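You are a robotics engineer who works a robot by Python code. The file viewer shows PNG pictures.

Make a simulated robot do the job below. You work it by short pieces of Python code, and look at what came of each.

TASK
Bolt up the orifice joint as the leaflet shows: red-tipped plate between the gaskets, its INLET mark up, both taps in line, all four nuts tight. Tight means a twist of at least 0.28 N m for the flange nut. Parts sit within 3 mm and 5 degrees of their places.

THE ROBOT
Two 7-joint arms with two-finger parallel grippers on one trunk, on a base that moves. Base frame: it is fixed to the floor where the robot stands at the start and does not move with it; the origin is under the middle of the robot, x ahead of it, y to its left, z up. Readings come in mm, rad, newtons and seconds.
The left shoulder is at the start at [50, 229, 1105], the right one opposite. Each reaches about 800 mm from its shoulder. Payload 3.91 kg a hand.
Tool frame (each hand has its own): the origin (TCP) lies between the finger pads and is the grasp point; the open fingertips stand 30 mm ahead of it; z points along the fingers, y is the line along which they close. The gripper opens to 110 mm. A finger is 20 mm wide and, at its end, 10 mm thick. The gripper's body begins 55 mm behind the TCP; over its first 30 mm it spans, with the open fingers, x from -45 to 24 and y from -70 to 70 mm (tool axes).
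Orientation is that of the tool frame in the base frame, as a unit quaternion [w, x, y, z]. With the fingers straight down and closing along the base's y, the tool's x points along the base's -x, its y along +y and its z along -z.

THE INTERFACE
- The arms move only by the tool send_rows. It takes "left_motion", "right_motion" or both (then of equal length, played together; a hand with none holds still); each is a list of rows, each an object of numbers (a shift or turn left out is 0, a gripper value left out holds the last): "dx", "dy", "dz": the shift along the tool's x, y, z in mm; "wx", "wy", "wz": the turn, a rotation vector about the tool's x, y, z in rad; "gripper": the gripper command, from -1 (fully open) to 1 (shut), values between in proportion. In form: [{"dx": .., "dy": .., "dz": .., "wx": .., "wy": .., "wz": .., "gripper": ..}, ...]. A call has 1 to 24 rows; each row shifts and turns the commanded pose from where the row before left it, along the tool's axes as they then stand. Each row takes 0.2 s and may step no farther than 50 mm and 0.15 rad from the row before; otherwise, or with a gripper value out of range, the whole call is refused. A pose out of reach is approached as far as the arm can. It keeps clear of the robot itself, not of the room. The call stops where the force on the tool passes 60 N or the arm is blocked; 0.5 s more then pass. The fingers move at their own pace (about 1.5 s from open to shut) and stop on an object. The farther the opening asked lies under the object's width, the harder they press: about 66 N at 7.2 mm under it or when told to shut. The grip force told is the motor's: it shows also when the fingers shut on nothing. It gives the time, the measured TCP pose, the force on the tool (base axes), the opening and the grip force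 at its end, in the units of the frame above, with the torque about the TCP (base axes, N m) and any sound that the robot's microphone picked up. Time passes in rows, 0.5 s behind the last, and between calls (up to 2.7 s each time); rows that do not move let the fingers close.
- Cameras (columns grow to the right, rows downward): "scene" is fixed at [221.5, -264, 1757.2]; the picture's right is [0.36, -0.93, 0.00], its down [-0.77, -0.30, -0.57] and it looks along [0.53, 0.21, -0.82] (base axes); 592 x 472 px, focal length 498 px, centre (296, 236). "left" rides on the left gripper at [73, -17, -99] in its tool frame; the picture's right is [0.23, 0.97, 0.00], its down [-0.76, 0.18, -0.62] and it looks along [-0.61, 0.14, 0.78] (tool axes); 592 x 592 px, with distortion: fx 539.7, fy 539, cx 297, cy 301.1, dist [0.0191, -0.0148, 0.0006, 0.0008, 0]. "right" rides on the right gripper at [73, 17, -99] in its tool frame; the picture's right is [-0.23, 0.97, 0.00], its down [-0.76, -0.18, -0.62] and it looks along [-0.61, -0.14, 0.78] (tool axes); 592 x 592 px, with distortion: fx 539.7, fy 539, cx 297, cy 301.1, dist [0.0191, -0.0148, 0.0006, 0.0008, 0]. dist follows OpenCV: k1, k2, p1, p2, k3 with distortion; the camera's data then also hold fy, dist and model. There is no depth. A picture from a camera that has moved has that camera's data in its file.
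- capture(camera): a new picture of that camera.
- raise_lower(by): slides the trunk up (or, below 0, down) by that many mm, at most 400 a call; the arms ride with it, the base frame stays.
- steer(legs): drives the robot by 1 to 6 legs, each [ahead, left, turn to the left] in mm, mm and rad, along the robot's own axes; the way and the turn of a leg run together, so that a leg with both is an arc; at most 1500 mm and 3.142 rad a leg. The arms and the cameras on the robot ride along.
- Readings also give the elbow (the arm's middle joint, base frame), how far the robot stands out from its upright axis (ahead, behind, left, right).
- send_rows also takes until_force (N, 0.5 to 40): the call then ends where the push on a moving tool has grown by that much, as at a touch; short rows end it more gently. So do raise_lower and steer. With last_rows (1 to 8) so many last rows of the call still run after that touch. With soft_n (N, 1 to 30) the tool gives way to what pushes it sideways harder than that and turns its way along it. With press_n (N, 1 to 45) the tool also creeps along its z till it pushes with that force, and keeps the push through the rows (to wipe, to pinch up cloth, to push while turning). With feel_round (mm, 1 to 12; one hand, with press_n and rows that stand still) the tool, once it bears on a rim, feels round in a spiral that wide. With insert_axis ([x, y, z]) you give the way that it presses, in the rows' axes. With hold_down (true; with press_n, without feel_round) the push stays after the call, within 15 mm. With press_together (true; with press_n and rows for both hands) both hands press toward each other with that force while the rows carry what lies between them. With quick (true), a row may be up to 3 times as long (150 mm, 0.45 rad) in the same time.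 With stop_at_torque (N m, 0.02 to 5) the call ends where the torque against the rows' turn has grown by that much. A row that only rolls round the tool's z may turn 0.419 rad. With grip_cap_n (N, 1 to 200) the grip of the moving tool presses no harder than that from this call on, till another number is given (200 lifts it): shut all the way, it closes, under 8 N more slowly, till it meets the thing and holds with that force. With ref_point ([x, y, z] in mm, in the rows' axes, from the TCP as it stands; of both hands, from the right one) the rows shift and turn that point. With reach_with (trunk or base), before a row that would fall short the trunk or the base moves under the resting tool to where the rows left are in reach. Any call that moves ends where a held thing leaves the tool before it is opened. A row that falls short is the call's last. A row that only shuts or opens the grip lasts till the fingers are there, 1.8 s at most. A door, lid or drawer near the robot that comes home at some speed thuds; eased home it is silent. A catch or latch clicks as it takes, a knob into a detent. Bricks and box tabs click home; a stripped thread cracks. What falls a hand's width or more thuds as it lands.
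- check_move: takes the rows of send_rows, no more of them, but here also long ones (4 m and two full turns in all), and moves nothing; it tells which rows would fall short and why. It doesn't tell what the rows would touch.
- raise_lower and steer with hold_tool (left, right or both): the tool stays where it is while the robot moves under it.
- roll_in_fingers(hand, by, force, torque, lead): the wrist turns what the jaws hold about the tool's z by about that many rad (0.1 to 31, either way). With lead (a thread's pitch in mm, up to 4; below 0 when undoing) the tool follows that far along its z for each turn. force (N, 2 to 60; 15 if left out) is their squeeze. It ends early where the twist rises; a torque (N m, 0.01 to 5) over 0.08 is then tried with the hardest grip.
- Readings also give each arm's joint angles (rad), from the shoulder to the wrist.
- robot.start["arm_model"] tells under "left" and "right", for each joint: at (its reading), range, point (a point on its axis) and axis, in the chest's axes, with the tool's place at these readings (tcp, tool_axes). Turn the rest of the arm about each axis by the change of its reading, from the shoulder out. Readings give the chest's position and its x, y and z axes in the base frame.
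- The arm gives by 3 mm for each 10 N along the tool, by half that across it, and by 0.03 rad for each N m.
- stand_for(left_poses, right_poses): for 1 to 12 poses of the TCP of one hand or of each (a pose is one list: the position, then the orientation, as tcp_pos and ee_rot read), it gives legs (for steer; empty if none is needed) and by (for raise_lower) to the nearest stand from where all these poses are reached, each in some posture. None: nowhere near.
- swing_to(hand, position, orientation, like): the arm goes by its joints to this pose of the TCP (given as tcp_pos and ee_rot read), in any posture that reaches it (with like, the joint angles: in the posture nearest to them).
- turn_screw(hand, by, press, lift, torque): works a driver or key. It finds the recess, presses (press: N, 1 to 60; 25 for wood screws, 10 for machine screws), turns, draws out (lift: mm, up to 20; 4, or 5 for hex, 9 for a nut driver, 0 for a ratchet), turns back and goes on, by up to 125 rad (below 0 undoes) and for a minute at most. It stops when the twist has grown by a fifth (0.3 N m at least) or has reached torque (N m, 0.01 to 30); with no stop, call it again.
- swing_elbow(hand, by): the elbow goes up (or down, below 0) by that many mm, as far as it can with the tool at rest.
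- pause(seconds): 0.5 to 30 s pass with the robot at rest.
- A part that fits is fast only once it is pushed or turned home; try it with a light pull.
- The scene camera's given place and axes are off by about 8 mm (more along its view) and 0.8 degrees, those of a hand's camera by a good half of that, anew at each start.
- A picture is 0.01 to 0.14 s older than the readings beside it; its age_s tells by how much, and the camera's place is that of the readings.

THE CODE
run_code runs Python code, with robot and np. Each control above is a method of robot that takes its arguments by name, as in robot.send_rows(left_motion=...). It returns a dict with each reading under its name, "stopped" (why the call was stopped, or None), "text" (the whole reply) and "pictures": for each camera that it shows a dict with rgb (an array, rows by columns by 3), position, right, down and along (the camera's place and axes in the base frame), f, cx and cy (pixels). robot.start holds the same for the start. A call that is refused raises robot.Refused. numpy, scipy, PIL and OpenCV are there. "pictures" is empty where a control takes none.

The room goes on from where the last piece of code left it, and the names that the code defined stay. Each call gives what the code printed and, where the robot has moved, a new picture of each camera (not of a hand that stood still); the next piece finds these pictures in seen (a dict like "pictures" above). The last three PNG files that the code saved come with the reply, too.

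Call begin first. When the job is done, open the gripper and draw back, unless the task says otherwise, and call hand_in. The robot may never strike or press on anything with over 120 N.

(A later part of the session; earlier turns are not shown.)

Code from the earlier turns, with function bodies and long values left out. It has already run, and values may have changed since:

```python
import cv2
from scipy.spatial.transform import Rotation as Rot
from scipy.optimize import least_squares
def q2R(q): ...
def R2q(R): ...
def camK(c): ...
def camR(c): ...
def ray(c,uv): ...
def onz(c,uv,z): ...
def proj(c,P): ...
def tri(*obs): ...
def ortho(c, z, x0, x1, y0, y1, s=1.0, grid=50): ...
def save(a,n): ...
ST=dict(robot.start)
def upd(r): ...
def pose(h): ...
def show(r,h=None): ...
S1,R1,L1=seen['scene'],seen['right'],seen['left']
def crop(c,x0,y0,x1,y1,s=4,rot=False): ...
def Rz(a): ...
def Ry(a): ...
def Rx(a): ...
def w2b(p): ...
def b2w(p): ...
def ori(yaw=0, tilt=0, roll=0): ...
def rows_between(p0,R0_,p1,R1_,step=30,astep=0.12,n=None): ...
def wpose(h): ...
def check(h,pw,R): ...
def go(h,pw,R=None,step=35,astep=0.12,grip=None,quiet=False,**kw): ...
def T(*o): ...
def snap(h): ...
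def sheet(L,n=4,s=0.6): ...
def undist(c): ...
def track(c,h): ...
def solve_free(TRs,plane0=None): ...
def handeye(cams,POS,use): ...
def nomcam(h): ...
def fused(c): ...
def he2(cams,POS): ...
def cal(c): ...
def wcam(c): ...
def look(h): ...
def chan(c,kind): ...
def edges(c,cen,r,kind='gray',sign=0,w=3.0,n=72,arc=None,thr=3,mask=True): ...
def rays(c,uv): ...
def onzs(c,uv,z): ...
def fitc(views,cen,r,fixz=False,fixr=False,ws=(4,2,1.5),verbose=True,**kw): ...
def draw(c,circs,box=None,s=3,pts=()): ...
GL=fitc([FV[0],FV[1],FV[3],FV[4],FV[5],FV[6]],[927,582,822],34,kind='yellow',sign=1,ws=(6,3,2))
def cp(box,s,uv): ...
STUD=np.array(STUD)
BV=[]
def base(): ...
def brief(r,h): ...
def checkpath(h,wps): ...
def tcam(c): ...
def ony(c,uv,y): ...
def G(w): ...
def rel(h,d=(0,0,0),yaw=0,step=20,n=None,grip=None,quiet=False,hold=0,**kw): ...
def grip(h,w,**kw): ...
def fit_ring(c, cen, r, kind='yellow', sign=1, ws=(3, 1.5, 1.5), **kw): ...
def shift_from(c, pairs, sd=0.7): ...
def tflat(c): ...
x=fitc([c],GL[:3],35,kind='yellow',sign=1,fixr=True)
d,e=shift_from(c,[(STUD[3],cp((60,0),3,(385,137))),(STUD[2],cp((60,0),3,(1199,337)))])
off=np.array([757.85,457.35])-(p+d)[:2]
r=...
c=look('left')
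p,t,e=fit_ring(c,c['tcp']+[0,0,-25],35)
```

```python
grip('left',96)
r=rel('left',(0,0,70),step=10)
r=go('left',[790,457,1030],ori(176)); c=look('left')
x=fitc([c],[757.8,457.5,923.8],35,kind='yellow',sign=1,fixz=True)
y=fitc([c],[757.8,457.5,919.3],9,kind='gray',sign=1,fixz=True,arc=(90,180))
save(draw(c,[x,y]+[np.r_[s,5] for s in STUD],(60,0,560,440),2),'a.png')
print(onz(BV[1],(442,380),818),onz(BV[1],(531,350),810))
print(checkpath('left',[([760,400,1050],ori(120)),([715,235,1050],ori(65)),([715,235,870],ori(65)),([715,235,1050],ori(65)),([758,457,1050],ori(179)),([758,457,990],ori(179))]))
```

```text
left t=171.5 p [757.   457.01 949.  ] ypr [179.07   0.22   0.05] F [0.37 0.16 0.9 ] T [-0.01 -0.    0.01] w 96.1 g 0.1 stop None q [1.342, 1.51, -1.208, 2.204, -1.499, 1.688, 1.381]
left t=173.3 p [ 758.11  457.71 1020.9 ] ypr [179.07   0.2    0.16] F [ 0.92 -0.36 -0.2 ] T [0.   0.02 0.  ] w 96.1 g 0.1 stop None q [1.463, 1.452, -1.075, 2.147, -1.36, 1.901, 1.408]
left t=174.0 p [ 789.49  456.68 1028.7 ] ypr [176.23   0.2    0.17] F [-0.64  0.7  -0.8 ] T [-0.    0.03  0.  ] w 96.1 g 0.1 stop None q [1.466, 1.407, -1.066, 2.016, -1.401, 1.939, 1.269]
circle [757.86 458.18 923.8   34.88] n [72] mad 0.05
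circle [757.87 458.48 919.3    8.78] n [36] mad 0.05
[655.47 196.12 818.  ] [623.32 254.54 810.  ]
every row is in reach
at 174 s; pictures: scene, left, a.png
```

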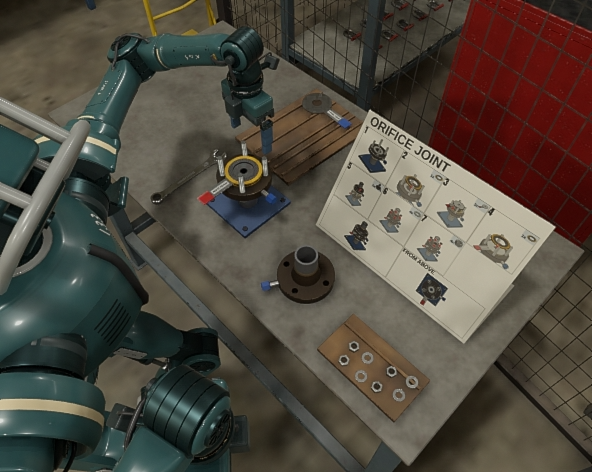

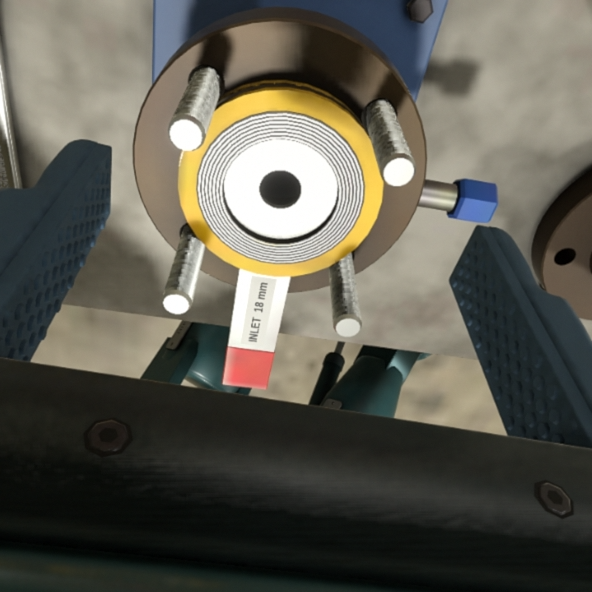

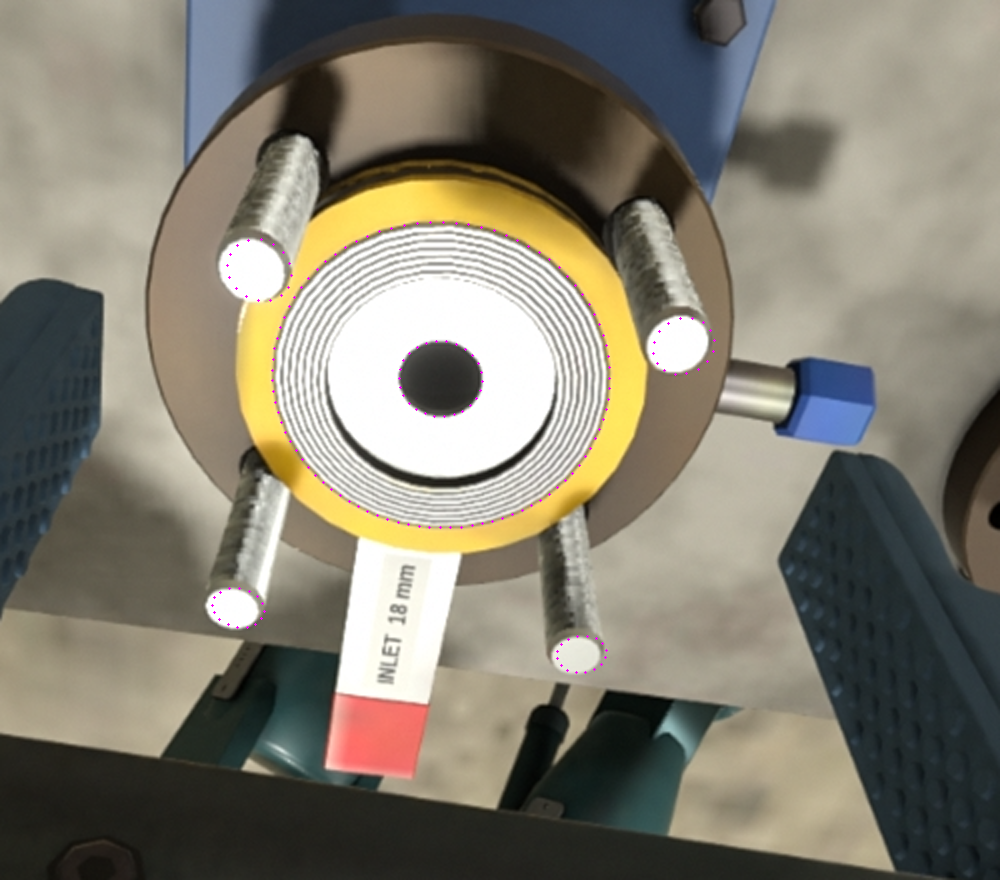

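```python
TV=[]
r=go('left',[760,380,1040],ori(120),grip=-1)
for p,e in [([700,260,990],(-100+360,0,0)),([750,215,990],(180,0,0)),([700,170,990],(90,0,0)),([680,175,970],(65,0,0)),([650,215,990],(10,0,0))]:
    if e[0]==260: go('left',[720,300,1020],ori(190))
    t=check('left',p,ori(*e)); print(t[:300])
    if 'every' not in t: continue
    r=go('left',p,ori(*e))
    if r['stopped']:break
    TV.append(look('left'))
save(sheet(TV,3,0.8),'a.png')
```

```text
left t=176.4 p [ 760.93  379.62 1039.6 ] ypr [119.78   0.22  -0.42] F [ 1.31 -0.74 -0.1 ] T [ 0.01 -0.01  0.  ] w 109.9 g 0.1 stop None q [1.639, 1.162, -1.225, 2.005, -1.368, 1.936, 0.531]
left t=179.0 p [ 718.29  299.31 1020.5 ] ypr [-169.89    0.11    0.01] F [ 0.53 -0.2   0.3 ] T [ 0.02 -0.02 -0.04] w 109.9 g 0.0 stop None q [1.731, 0.927, -1.398, 1.981, -1.353, 1.806, 1.963]
every row is in reach
left t=181.8 p [702.2  260.43 988.1 ] ypr [-99.86  -0.01  -0.26] F [ 0.61  0.6  -0.5 ] T [0.01 0.05 0.04] w 109.9 g 0.1 stop None q [2.461, 0.56, -2.431, 1.95, -0.93, 1.119, 3.005]
every row is in reach
left t=184.7 p [749.33 213.99 991.7 ] ypr [179.4    0.2    0.16] F [ 0.01 -0.76  0.7 ] T [-0.02 -0.01 -0.02] w 109.9 g 0.1 stop None q [2.124, 0.609, -2.073, 1.669, -1.134, 1.377, 1.59]
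every row is in reach
left t=187.9 p [699.14 171.66 989.8 ] ypr [90.36  0.13 -0.22] F [ 0.16 -0.37  0.2 ] T [ 0.    0.   -0.02] w 109.9 g 0.1 stop None q [1.995, 0.49, -1.881, 1.646, -1.21, 1.452, 0.209]
every row is in reach
left t=189.1 p [679.36 174.63 969.8 ] ypr [64.89  0.05 -0.51] F [-0.21  0.23 -0.2 ] T [0.02 0.01 0.  ] w 109.9 g 0.0 stop None q [1.932, 0.496, -1.852, 1.73, -1.279, 1.426, -0.143]
every row is in reach
left t=191.1 p [650.91 214.88 991.2 ] ypr [ 9.77 -0.33 -0.16] F [ 0.05  0.13 -1.  ] T [0.01 0.01 0.02] w 109.9 g 0.0 stop None q [1.925, 0.609, -1.74, 1.925, -1.281, 1.504, -0.991]
at 191 s; pictures: scene, left, a.png
```

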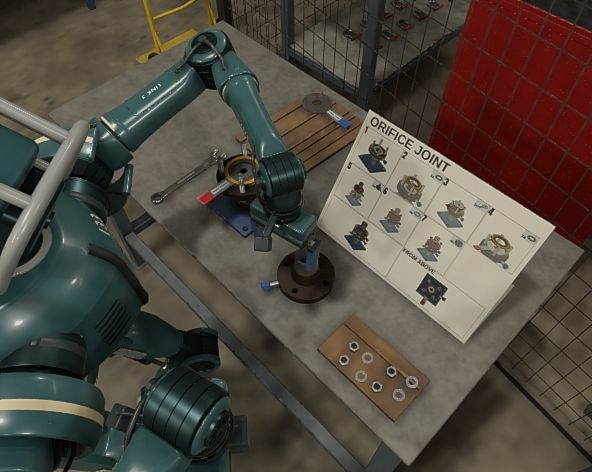

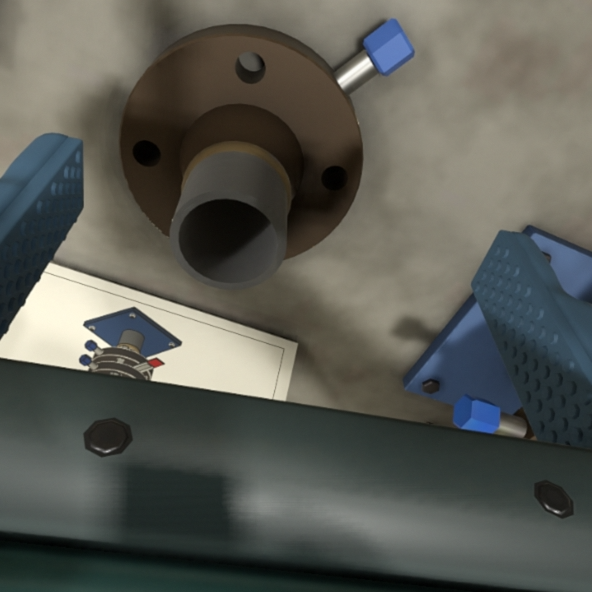

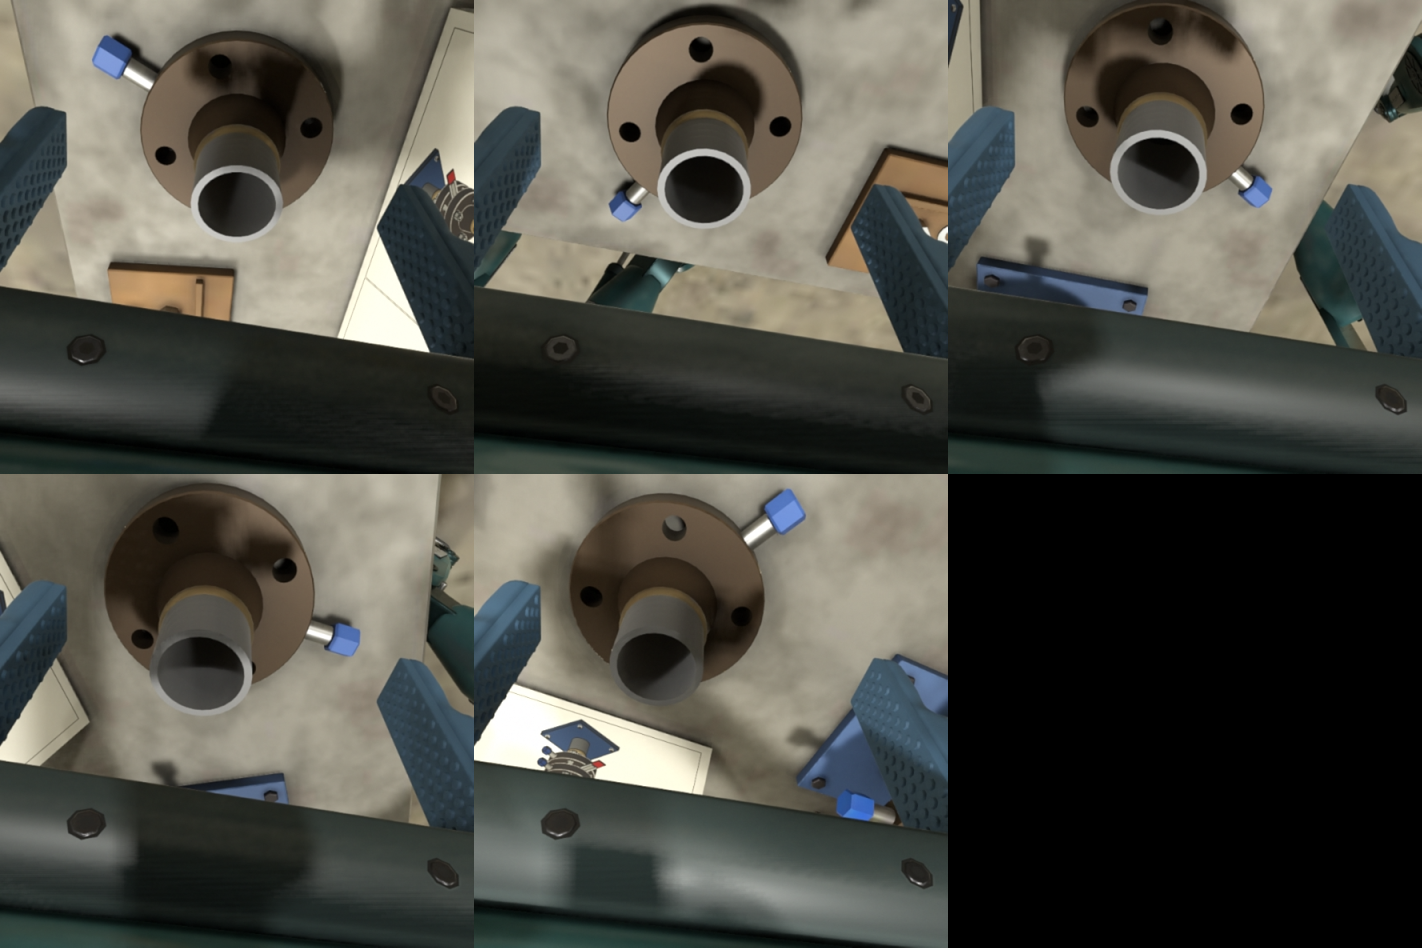

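```python
p,e=tri((TV[0],(295,253)),(TV[1],(287,235)),(TV[2],(263,215)),(TV[4],(229,240)));print('pipe top',p,e)
PT=fitc(TV,p,20.4,kind='gray',sign=1); PTo=fitc(TV[:3],p,24,kind='gray',sign=-1,ws=(2,1.5))
h0,e=tri((TV[4],(250.5,68)),(TV[0],(207,194)),(TV[2],(367,142)));print(h0,e)
HOLES=[]
a0=np.arctan2(h0[1]-PT[1],h0[0]-PT[0])
for k in range(4):
    a=a0+k*np.pi/2; g=np.r_[PT[:2]+49.2*np.array([np.cos(a),np.sin(a)]),h0[2]]
    vs=[c for c in TV if (c['position'][:2]-PT[:2])@(g[:2]-PT[:2])/49.2/np.linalg.norm(c['position'][:2]-PT[:2])>-0.5]
    HOLES.append(fitc(vs,g,7,kind='gray',sign=1,ws=(2.5,1.5,1),thr=2))
HOLES=np.array(HOLES); print(HOLES.mean(0)); d=HOLES[:,:2]-HOLES.mean(0)[:2]; print(np.degrees(np.arctan2(d[:,1],d[:,0])),np.linalg.norm(d,axis=1))
tp,e=tri((TV[4],(389,46)),(TV[0],(140,72)),(TV[2],(384,239)),(TV[1],(189,256)));print('tap',tp,e,np.degrees(np.arctan2(tp[1]-PT[1],tp[0]-PT[0])))
cen=HOLES.mean(0)[:3]
save(draw(TV[1],list(HOLES)+[PT,np.r_[cen,63.5],np.r_[cen,32.5],np.r_[cen[:2],800,63.5]],(130,0,440,310),4),'a.png')
```

```text
pipe top [704.97 208.43 896.11] [0.9, 0.58, 0.26, 0.59]
circle [704.88 208.69 898.87  20.41] n [72, 72, 72, 72, 58] mad 0.23
circle [704.89 208.89 898.78  24.18] n [67, 72, 72] mad 0.13
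[657.45 195.84 822.98] [0.72, 0.36, 0.47]
circle [657.36 196.07 823.23   6.91] n [72, 72, 71, 59] mad 0.25
circle [717.59 160.44 824.11   7.05] n [72, 53, 65, 72] mad 0.16
circle [752.45 221.5  822.75   7.04] n [72, 72, 72] mad 0.23
circle [692.11 255.74 823.06   7.03] n [64, 72, 72] mad 0.19
[704.88 208.44 823.29   7.  ]
[-165.41  -75.17   15.35  105.1 ] [49.1  49.65 49.34 49.  ]
tap [625.85 253.97 812.22] [1.2, 0.46, 1.12, 0.2] 150.1883694112762
at 191 s; pictures: a.png
```

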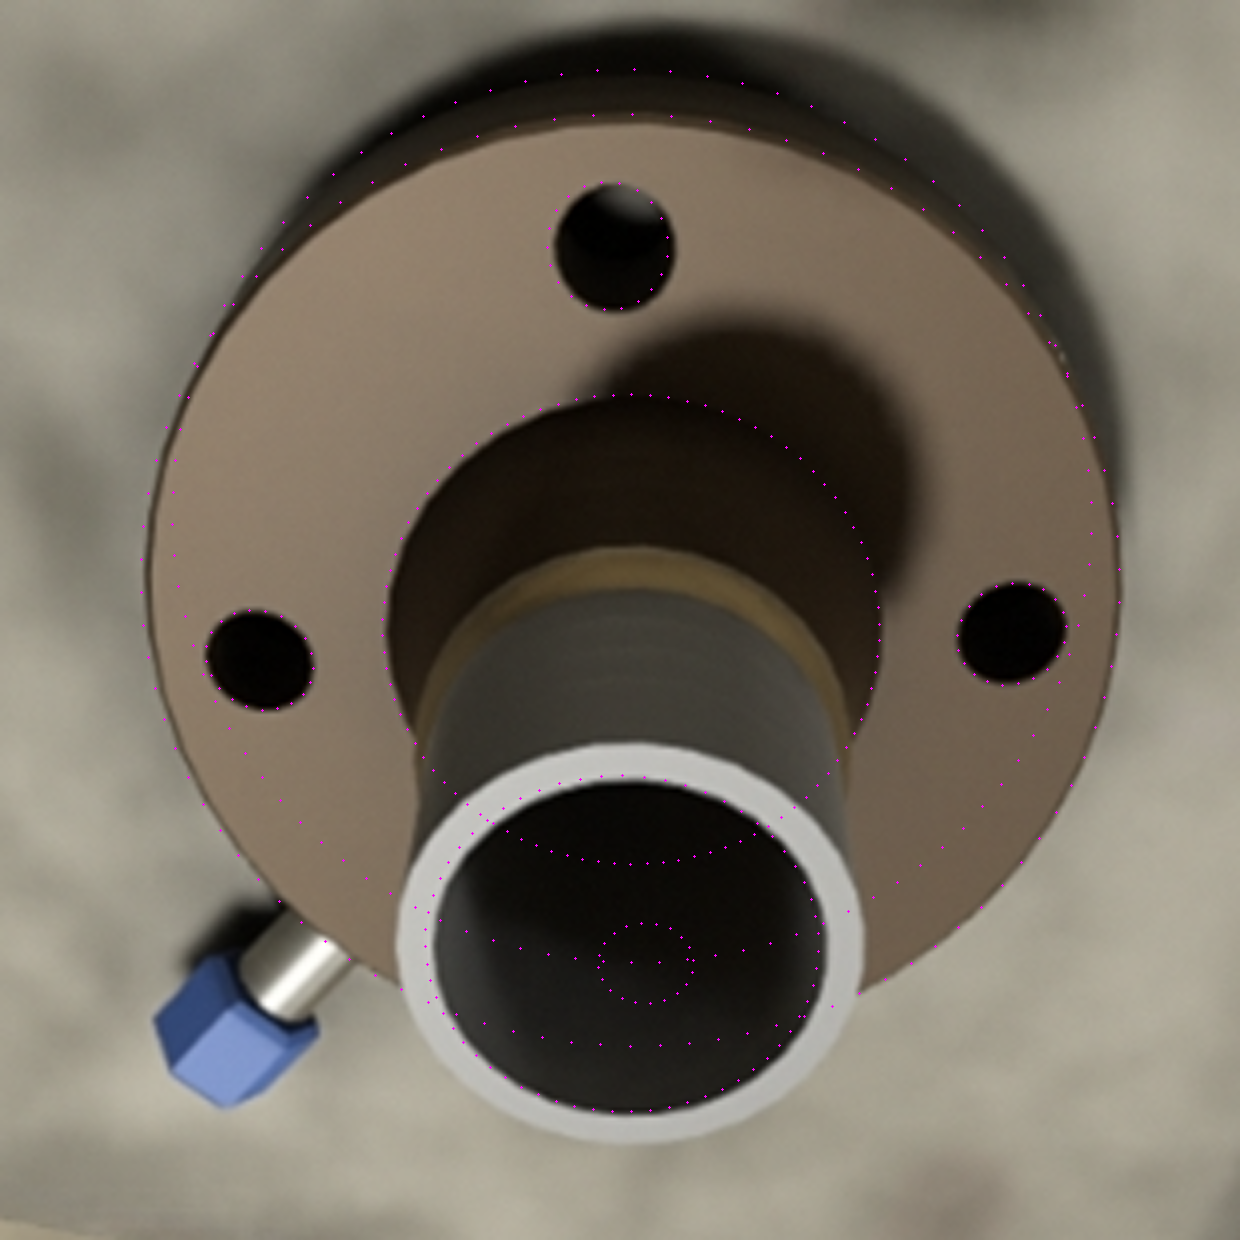

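```python
r=upd(robot.raise_lower(by=70)); brief(r,'left'); print(r['chest position'])
r=go('left',[704.9,208.6,1000],ori(60),grip=G(76))
print(checkpath('left',[([705,209,889],ori(60)),([705,209,1070],ori(60)),([740,350,1070],ori(130)),([758,457,1070],ori(179)),([758,457,1010],ori(179))]))
r=go('left',[704.9,208.6,945],ori(60),step=20)
c=look('left'); print(c['tcp'])
x=fitc([c],PT[:3],20.4,kind='gray',sign=1,fixr=True); print(x[:3]-c['tcp'])
```

```text
left t=192.5 p [ 650.79  215.16 1059.9 ] ypr [ 9.88 -0.24  0.09] F [-0.15 -0.4  -0.3 ] T [ 0.02  0.01 -0.04] w 109.9 g 0.2 stop None q [1.934, 0.606, -1.754, 1.927, -1.278, 1.494, -0.99]
[407.4, 249.0, 1174.9]
left t=194.7 p [705.61 209.04 999.4 ] ypr [60.03 -0.    0.  ] F [-0.9  -0.18  0.2 ] T [-0.03 -0.03  0.04] w 79.9 g 0.1 stop None q [1.871, 0.623, -1.899, 1.805, -1.365, 1.372, -0.274]
every row is in reach
left t=195.7 p [704.82 208.36 946.5 ] ypr [60.03 -0.04  0.25] F [0.14 0.17 1.1 ] T [ 0.    0.   -0.04] w 76.1 g 0.2 stop None q [1.77, 0.609, -1.944, 1.796, -1.459, 1.285, -0.257]
[704.7  208.32 945.84]
circle [704.83 212.25 904.38  20.4 ] n [19] mad 0.04
[  0.13   3.93 -41.45]
at 196 s; pictures: scene, right, left
```

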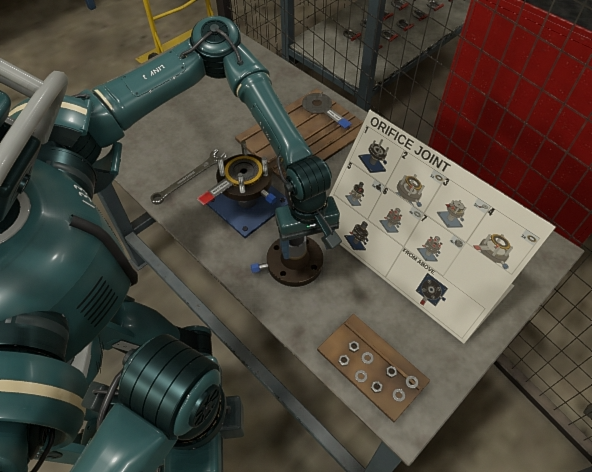

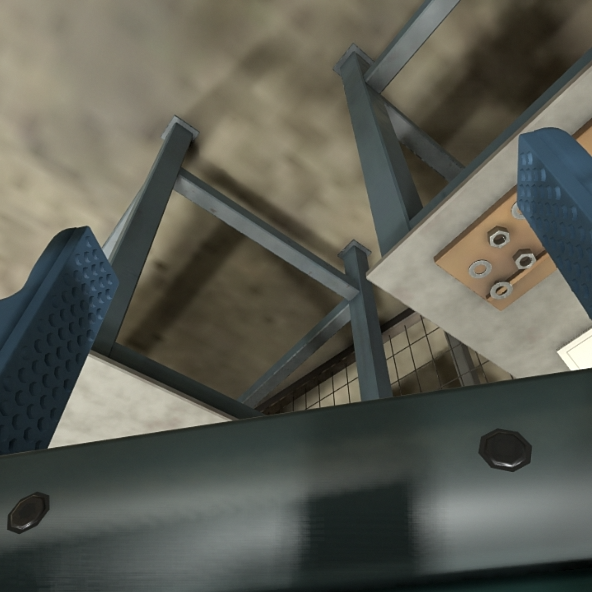

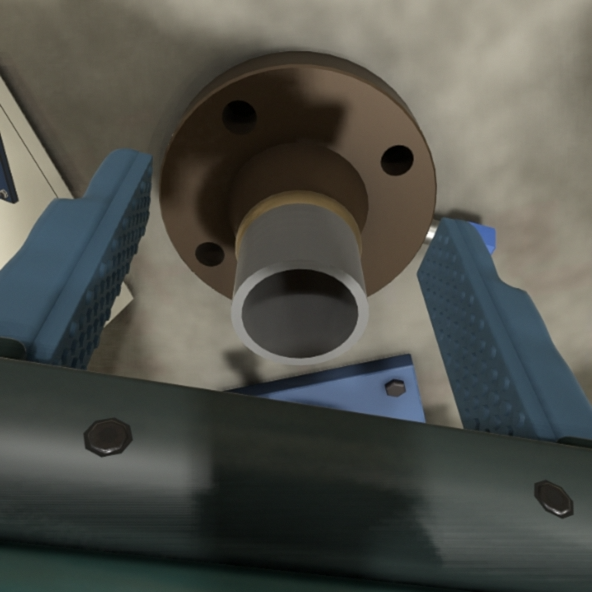

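```python
print(onz(c,(300,313),898.8),onz(c,(239.5,117),823.3),onz(c,(397,160),823.3),onz(c,(209,254),823.3))
Sn=seen['scene']
dif=np.abs(cv2.GaussianBlur(Sn['rgb'].astype(np.float32),(0,0),1)-cv2.GaussianBlur(S1['rgb'].astype(np.float32),(0,0),1)).clip(0,85)*3
save(np.vstack([np.hstack([crop(S1,140,80,460,430,2),crop(Sn,140,80,460,430,2)]),np.hstack([crop({'rgb':dif.astype(np.uint8)},140,80,460,430,2)]*2)]),'a.png')
print(r['text'])
```

```text
[716.79 254.83 898.8 ] [727.82 207.1  823.3 ] [668.83 244.55 823.3 ] [765.74 266.25 823.3 ]
clock: 195.7
left_tcp_pos: [729.0, -93.5, 946.5]
left_ee_rot: [-0.001, -0.311, 0.95, 0.002]
left_wrist_force: [0.2, 0.1, 1.1]
left_wrist_torque: [0.0, 0.0, -0.04]
left_width: 76.1
left_finger_force: 0.2
left_joint angles: [1.77, 0.609, -1.944, 1.796, -1.459, 1.285, -0.257]
left_elbow: [896.0, 142.2, 1217.5]
right_tcp_pos: [291.0, -135.0, 1189.8]
right_ee_rot: [0.003, 0.528, 0.849, 0.001]
right_wrist_force: [0.2, 0.5, 0.8]
right_wrist_torque: [0.0, 0.02, 0.02]
right_width: 109.9
right_finger_force: 0.2
right_joint angles: [-0.307, 2.021, 0.927, 2.164, -0.88, 1.752, -2.203]
right_elbow: [6.9, -70.4, 1309.2]
left joints allow a turn about the tool's z of: [2.618, -3.491]
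trunk travel left (down, up): [-395.0, 108.0]
robot x, y, heading: [408.0, 248.3, -1.113]
stands out: [509.0, 295.0, 459.0, 571.0]
chest position: [407.9, 248.3, 1172.6]
chest axes: [[0.4419, -0.8971, -0.0002], [0.8971, 0.4419, 0.0], [0.0001, -0.0001, 1.0]]
at 196 s; pictures: a.png
```

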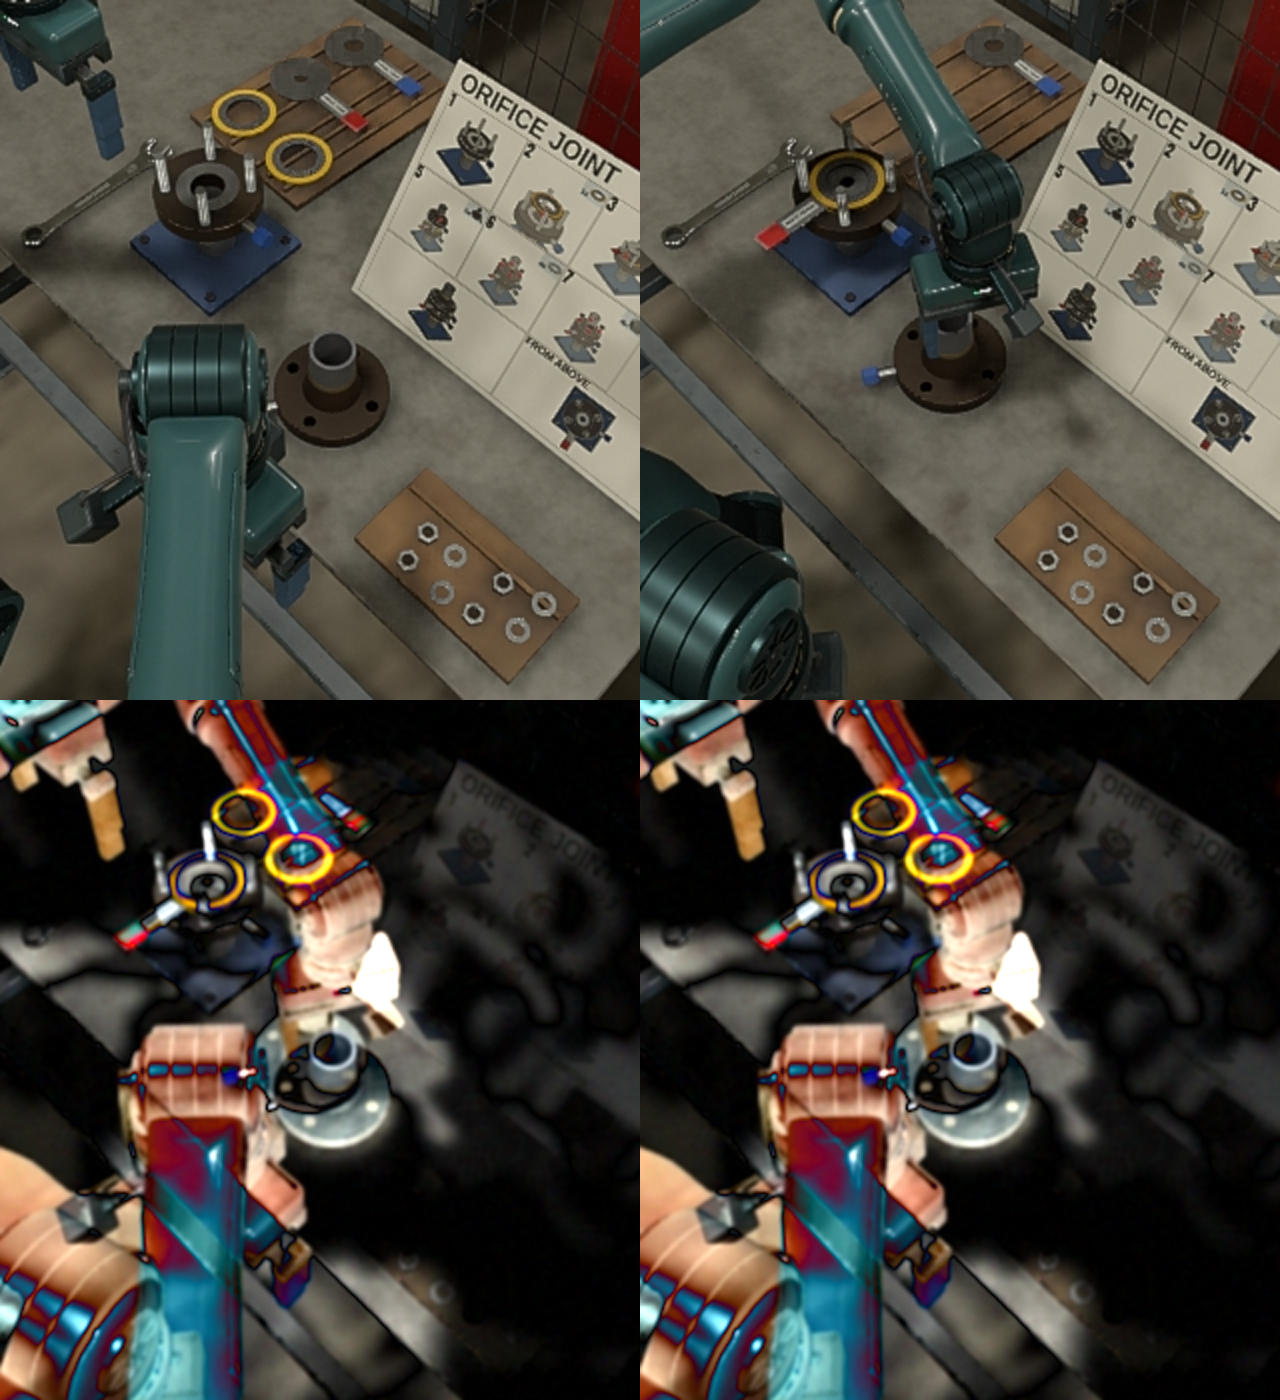

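```python
r=go('left',[717.2,255.4,950],ori(57.5),step=15)
c=look('left'); print(c['tcp'])
def fit_top(c,cen,tap,ztop,ks=(-1,0,1,2)):
    H=[]
    for k in ks:
        a=np.radians(tap+45+90*k); g=np.r_[np.array(cen)+49.2*np.array([np.cos(a),np.sin(a)]),ztop]
        H.append(fitc([c],g,7,kind='gray',sign=1,ws=(2.5,1.5,1),thr=2,fixz=True))
    return np.array(H)
x=fitc([c],[717.2,255.4,898.8],20.4,kind='gray',sign=1,fixr=True); print(x[:3]-c['tcp'])
H=fit_top(c,x[:2],147.5,823.3,(0,1)); d=H[1]-H[0]; print(np.degrees(np.arctan2(d[1],d[0])),np.linalg.norm(d[:2]))
save(draw(c,[x]+list(H),(100,0,500,300),3),'a.png')
```

```text
left t=197.1 p [716.67 254.13 949.8 ] ypr [57.75 -0.25 -0.04] F [-0.05 -1.12  0.3 ] T [-0.    0.01  0.  ] w 76.1 g 0.1 stop None q [1.812, 0.764, -1.983, 1.922, -1.487, 1.281, -0.325]
[717.11 254.95 949.15]
circle [715.44 245.69 905.76  20.4 ] n [14] mad 0.39
[ -1.67  -9.26 -43.39]
Traceback (most recent call last):
  File "code47", line 11, in <module>
    H=fit_top(c,x[:2],147.5,823.3,(0,1)); d=H[1]-H[0]; print(np.degrees(np.arctan2(d[1],d[0])),np.linalg.norm(d[:2]))
                                            ~~~~^~~~~
TypeError: unsupported operand type(s) for -: 'NoneType' and 'NoneType'
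at 197 s; pictures: scene, left
```

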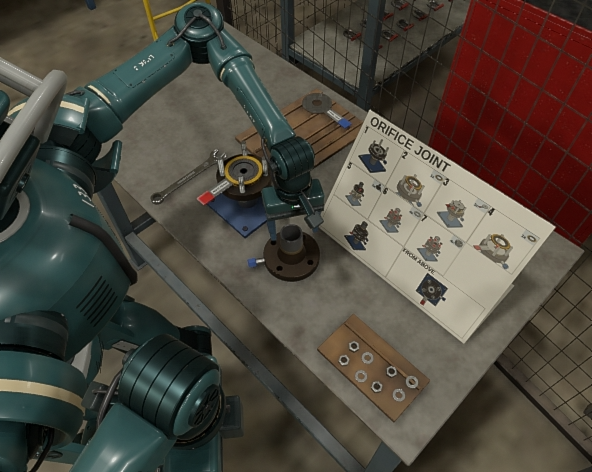

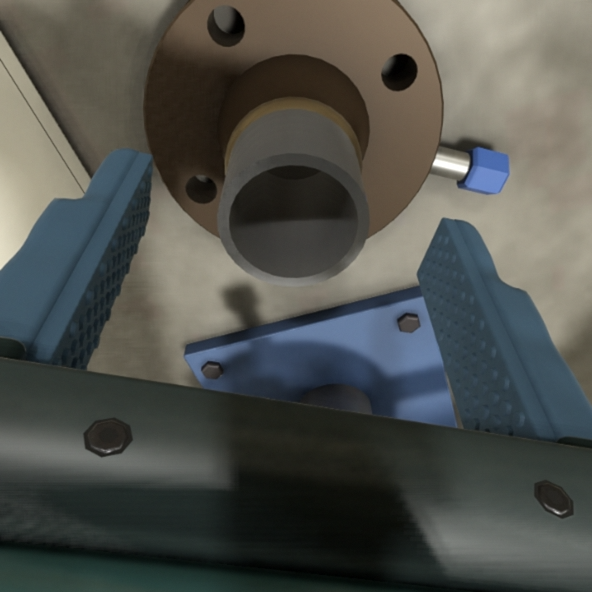

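```python
print(onz(c,(293,220),898.8),onz(c,(226,26),823.3),onz(c,(399,72),823.3),onz(c,(201,189),823.3))
WV=[c]
for i in range(3):
    r=upd(robot.pause(seconds=1.5)); WV.append(look('left'))
print(r['text'])
save(sheet(WV,2,1.0),'a.png')
```

```text
[721.79 266.21 898.8 ] [732.57 219.68 823.3 ] [674.19 257.4  823.3 ] [770.52 278.01 823.3 ]
clock: 201.6
left_tcp_pos: [758.2, -56.6, 949.6]
left_ee_rot: [-0.001, -0.292, 0.956, 0.0]
left_wrist_force: [-0.5, 0.6, 0.8]
left_mean force: [-0.01, 0.04, -0.08]
left_wrist_torque: [0.02, 0.01, -0.02]
left_width: 76.1
left_finger_force: 0.2
left_joint angles: [1.81, 0.763, -1.983, 1.92, -1.485, 1.283, -0.325]
left_elbow: [918.3, 184.3, 1222.6]
right_tcp_pos: [290.9, -134.9, 1189.8]
right_ee_rot: [0.003, 0.528, 0.849, 0.001]
right_wrist_force: [0.4, -0.3, 0.5]
right_mean force: [0.19, 0.07, -0.01]
right_wrist_torque: [-0.02, 0.02, 0.03]
right_width: 109.9
right_finger_force: 0.0
right_joint angles: [-0.309, 2.021, 0.927, 2.168, -0.881, 1.751, -2.203]
right_elbow: [6.9, -70.4, 1309.2]
trunk travel left (down, up): [-395.0, 108.0]
robot x, y, heading: [408.0, 248.4, -1.113]
stands out: [487.0, 295.0, 498.0, 571.0]
chest position: [409.3, 248.4, 1172.7]
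chest axes: [[0.4419, -0.8971, 0.0], [0.8971, 0.4419, 0.0], [0.0, 0.0, 1.0]]
at 202 s; pictures: scene, a.png
```

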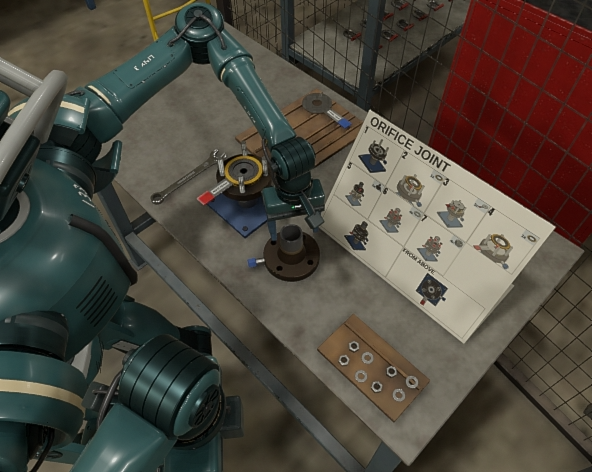

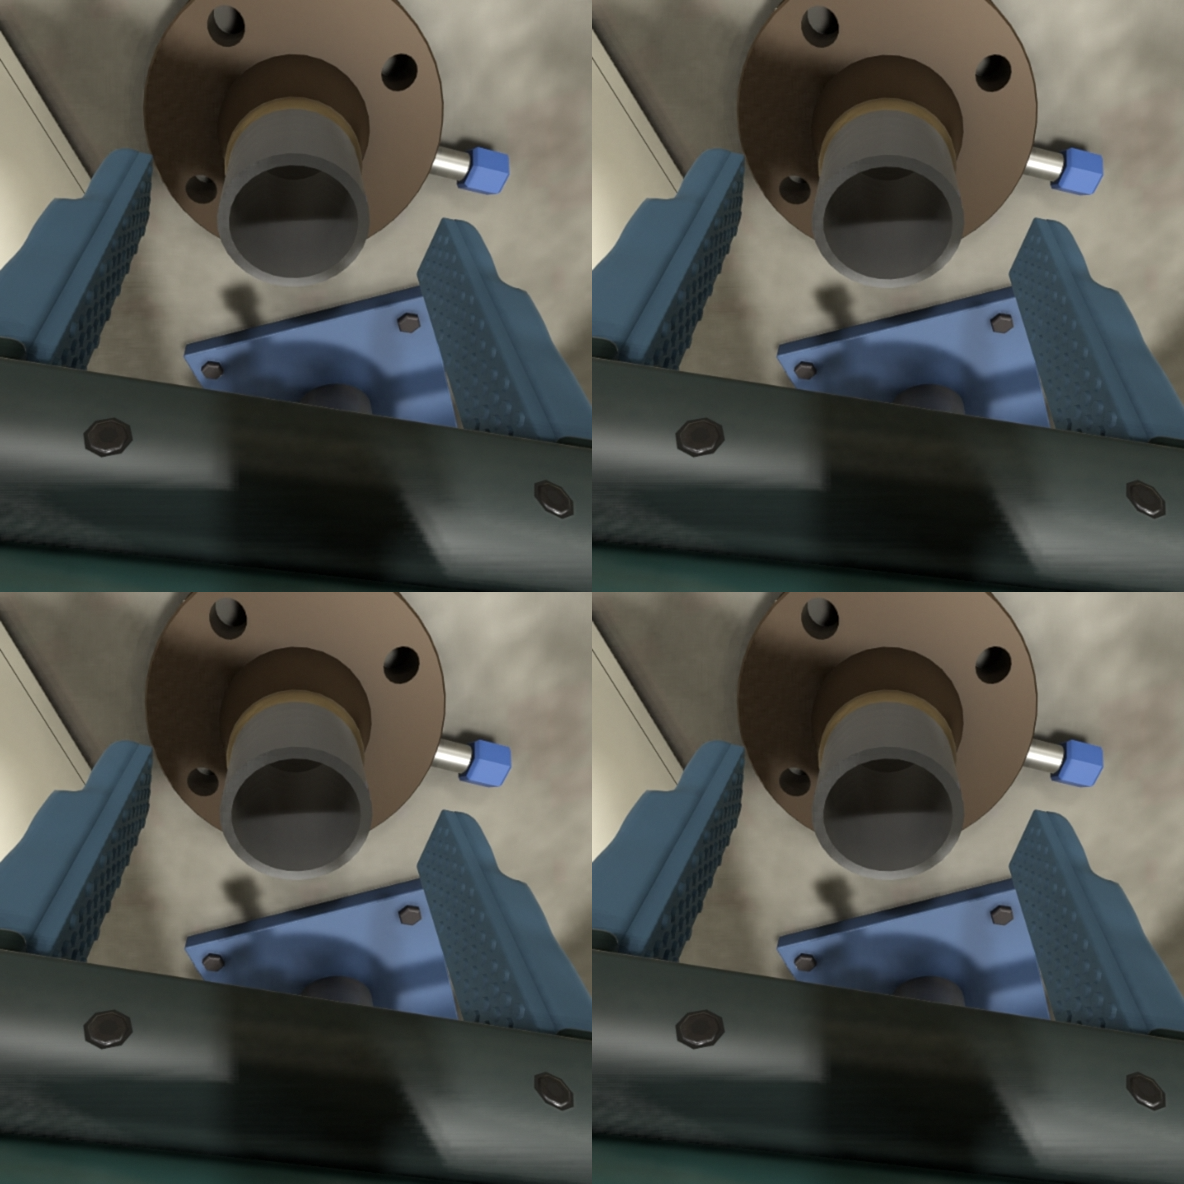

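```python
r=go('left',[722.3,267.6,950],ori(57.3),step=15)
c=look('left'); print(c['tcp'])
H=fit_top(c,[722.3,267.6],147.3,823.3,(0,1,2)); 
def pattern(H,tap,ks):
    def res(x):
        a=np.radians(x[2]+45+90*np.array(ks)); return (H[:,:2]-x[:2]-49.2*np.c_[np.cos(a),np.sin(a)]).ravel()
    s=least_squares(res,np.r_[H[:,:2].mean(0),tap]); return s.x,s.fun
print(pattern(H,147.3,(0,1,2)))
x=fitc([c],[722.3,267.6,898.8],20.4,kind='gray',sign=1,fixz=True,thr=1.5); print(x[:3]-c['tcp'])
save(draw(c,[x]+list(H),(100,0,500,300),3),'a.png')
```

```text
left t=202.2 p [722.49 267.95 949.5 ] ypr [57.24 -0.25 -0.04] F [ 0.02 -0.54  0.8 ] T [-0.01 -0.02  0.  ] w 76.1 g 0.0 stop None q [1.819, 0.812, -1.988, 1.946, -1.494, 1.288, -0.356]
[723.05 268.03 949.65]
circle [674.07 257.3  823.3    7.08] n [72] mad 0.02
circle [770.21 278.07 823.3    7.17] n [69] mad 0.19
Traceback (most recent call last):
  File "code49", line 4, in <module>
    H=fit_top(c,[722.3,267.6],147.3,823.3,(0,1,2));
  File "code47", line 9, in fit_top
    return np.array(H)
           ~~~~~~~~^^^
ValueError: setting an array element with a sequence. The requested array has an inhomogeneous shape after 1 dimensions. The detected shape was (3,) + inhomogeneous part.
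at 202 s; pictures: scene, left
```

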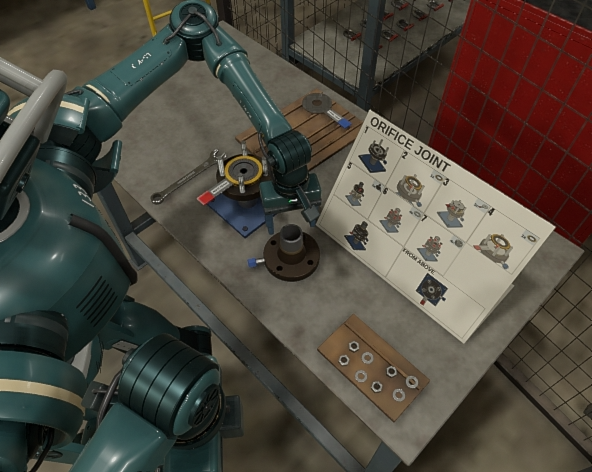

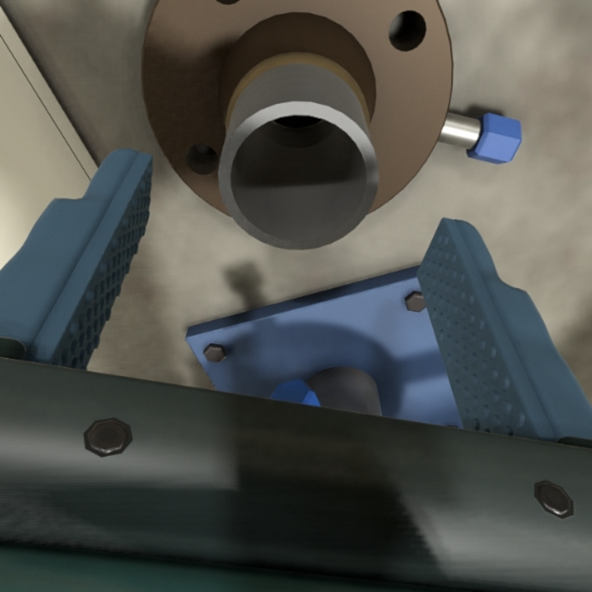

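```python
r=rel('left',(-0.7,-0.3,-15),hold=1)
r=rel('left',(0,0,-45),step=4,until_force=4)
if not r['stopped']:
    c0=look('left')
    r=grip('left',0,grip_cap_n=200)
    c1=look('left')
    r=rel('left',(0,0,15),step=3,hold=3); print(r['text'])
    c=look('left')
    save(sheet([c0,c1,c],3,0.9),'a.png')
```

```text
left t=202.8 p [722.48 268.49 935.1 ] ypr [57.24 -0.22  0.07] F [ 0.48 -1.1   0.3 ] T [ 0.01 -0.02  0.06] w 76.1 g 0.0 stop None q [1.785, 0.803, -2.0, 1.937, -1.524, 1.264, -0.349]
left t=205.6 p [721.27 269.48 890.1 ] ypr [57.24 -0.22  0.07] F [0.14 0.93 0.8 ] T [ 0.01 -0.01 -0.01] w 76.1 g 0.0 stop None q [1.691, 0.782, -2.033, 1.904, -1.611, 1.185, -0.333]
left t=206.9 p [722.38 268.44 890.1 ] ypr [57.24 -0.22  0.07] F [-1.82  3.13  0.4 ] T [-0.07 -0.02 -0.01] w 47.9 g 66.1 stop None q [1.733, 0.773, -2.068, 1.911, -1.585, 1.171, -0.333]
left t=209.3 p [720.67 270.1  905.3 ] ypr [57.13 -0.    0.  ] F [  0.55   0.24 -21.5 ] T [-0.03 -0.06  0.  ] w 47.9 g 66.3 stop None q [1.763, 0.785, -2.049, 1.934, -1.566, 1.203, -0.33]
clock: 209.3
left_tcp_pos: [768.4, -43.4, 905.3]
left_ee_rot: [0.0, -0.287, 0.958, 0.0]
left_wrist_force: [0.6, 0.0, -21.5]
left_mean force: [-0.14, -0.11, -21.32]
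left_wrist_torque: [-0.05, -0.04, 0.0]
left_width: 47.9
left_finger_force: 66.3
left_joint angles: [1.763, 0.785, -2.049, 1.934, -1.566, 1.203, -0.33]
left_elbow: [919.6, 192.3, 1205.2]
right_tcp_pos: [293.0, -136.8, 1189.7]
right_ee_rot: [0.002, 0.528, 0.849, 0.001]
right_wrist_force: [0.2, 0.4, 0.0]
right_mean force: [-0.3, -0.23, -0.12]
right_wrist_torque: [-0.02, -0.03, -0.02]
right_width: 109.9
right_finger_force: 0.1
right_joint angles: [-0.304, 2.028, 0.932, 2.154, -0.871, 1.759, -2.206]
right_elbow: [4.8, -66.4, 1309.5]
left joints allow a turn about the tool's z of: [2.618, -3.316]
trunk travel left (down, up): [-389.0, 114.0]
robot x, y, heading: [408.0, 248.4, -1.113]
stands out: [481.0, 295.0, 506.0, 570.0]
chest position: [409.5, 248.6, 1168.9]
chest axes: [[0.4419, -0.8971, -0.0014], [0.8971, 0.4419, -0.0006], [0.0012, -0.001, 1.0]]
at 209 s; pictures: scene, left, a.png
```

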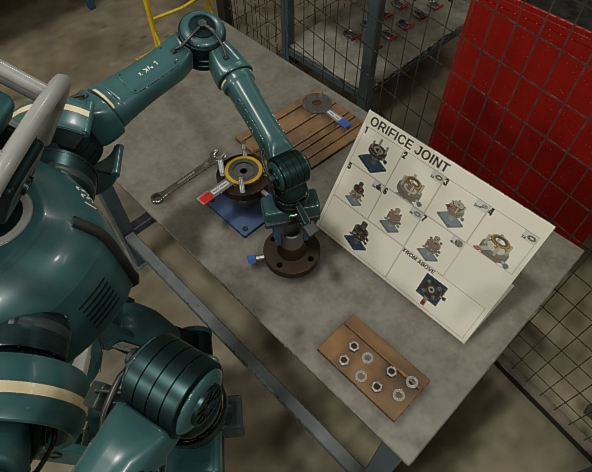

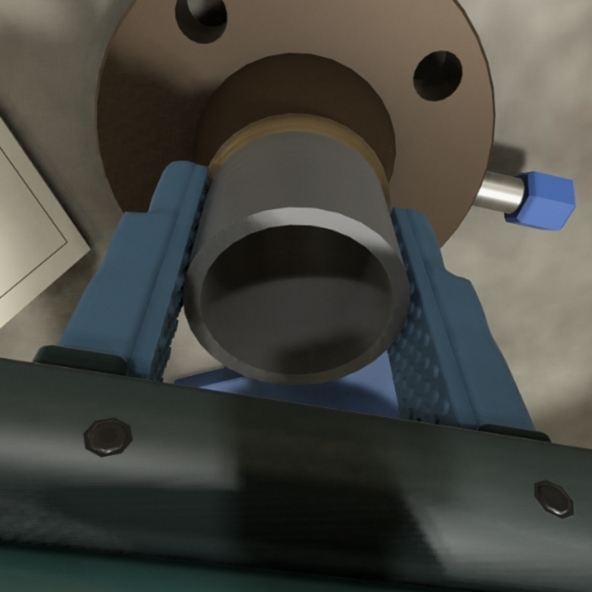

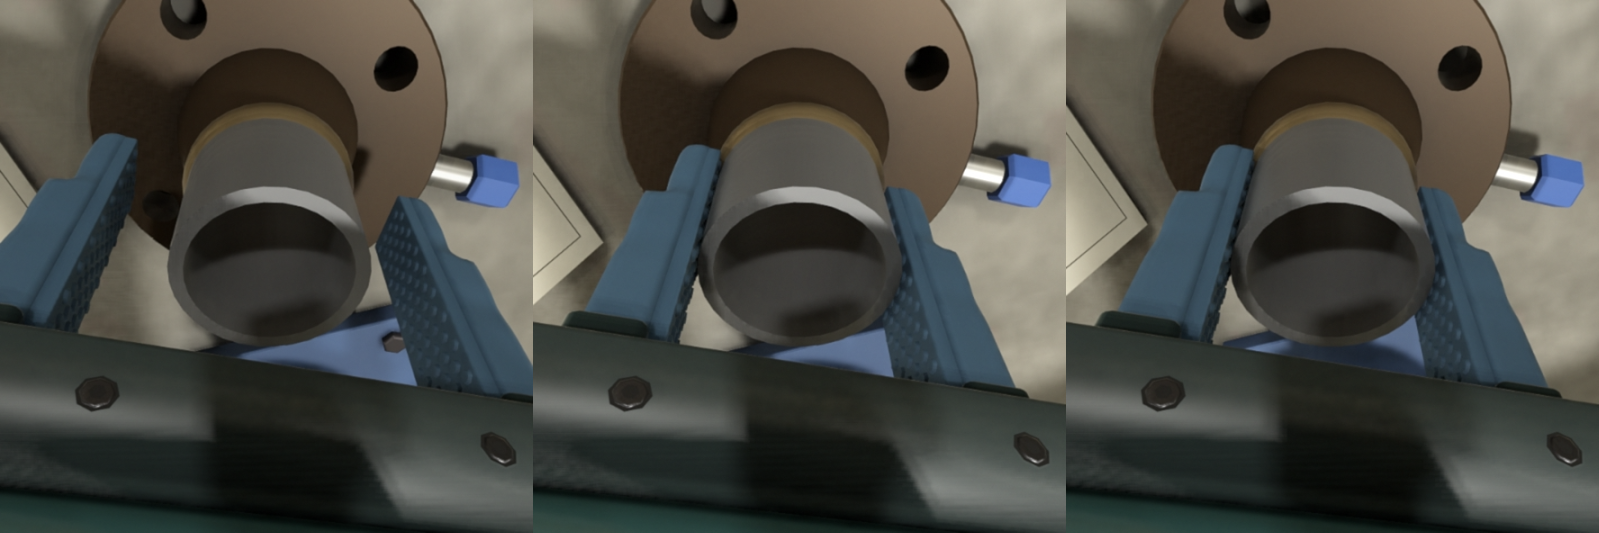

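```python
def xcam(c,t,R):
    # camera expressed in an object frame with pose (t,R)
    d=dict(c); d['position']=R.T@(np.array(c['position'])-t)
    for k in('right','down','along'): d[k]=R.T@np.array(c[k])
    return d
def fit_model(c,circs,t,R,ws=(2.5,1.2,1.0),prior=(3,3,3,0.02,0.02,0.05),verbose=True):
    # circs: (centre, r, kwargs for edges)
    x=np.zeros(6)
    def P(x): return t+x[:3],Rot.from_rotvec(x[3:]).as_matrix()@R
    for w in ws:
        cc=xcam(c,*P(x)); E=[edges(cc,np.array(ce,float),r,w=w,**kw) for ce,r,kw in circs]
        def res(x,parts=False):
            cc=xcam(c,*P(x))
            o=[np.linalg.norm(onzs(cc,e,ce[2])[:,:2]-ce[:2],axis=1)-r if len(e) else np.zeros(0) for (ce,r,kw),e in zip(circs,E)]
            return o if parts else np.r_[np.concatenate(o)/0.2,x/np.array(prior)]
        s=least_squares(res,x,loss='cauchy',f_scale=1.0,x_scale=[1,1,1,.01,.01,.01]); x=s.x
    if verbose: print('n',[len(e) for e in E],'med',[round(float(np.median(o)),2) if len(o) else None for o in res(x,True)],'mad',[round(float(np.median(np.abs(o))),2) if len(o) else None for o in res(x,True)])
    return P(x)
k=49.2/np.sqrt(2)
TOPM=[(np.array([-k,k,0]),7.0,dict(kind='gray',sign=1,thr=1.5,n=48)),(np.array([-k,-k,0]),7.0,dict(kind='gray',sign=1,thr=1.5,n=48)),(np.array([0,0,75.5]),20.4,dict(kind='gray',sign=1,thr=1.5)),(np.array([0,0,0.]),32.3,dict(kind='gray',sign=1,thr=1.5,arc=(100,180))),(np.array([0,0,-1.]),63.5,dict(kind='gray',sign=1,thr=3,arc=(60,100)))]
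def inhand_top(c):
    t,R=fit_model(tflat(c),TOPM,np.array([0,0,-66.5]),np.eye(3)); print('in hand',t,np.degrees(Rot.from_matrix(R).as_rotvec())); return t,R
for k_ in (c0,c1,c): t,R=inhand_top(k_)
save(draw(xcam(tflat(c),t,R),[np.r_[ce,r_] for ce,r_,_ in TOPM],(60,0,592,400),2),'a.png')
```

```text
n [48, 31, 72, 29, 9] med [0.06, 0.13, 0.01, 0.06, -0.22] mad [0.06, 0.13, 0.02, 0.06, 0.22]
in hand [ -0.87   0.13 -65.71] [-0.23 -0.17 -0.22]
n [48, 30, 69, 31, 13] med [0.07, 0.11, 0.02, 0.05, -0.27] mad [0.07, 0.11, 0.04, 0.05, 0.27]
in hand [ -0.88  -0.54 -65.62] [-0.25 -0.09 -0.16]
n [48, 30, 70, 32, 12] med [0.09, 0.1, 0.03, 0.03, -0.48] mad [0.09, 0.1, 0.04, 0.04, 0.48]
in hand [ -0.89  -0.54 -65.61] [-0.25 -0.09 -0.16]
at 209 s; pictures: a.png
```

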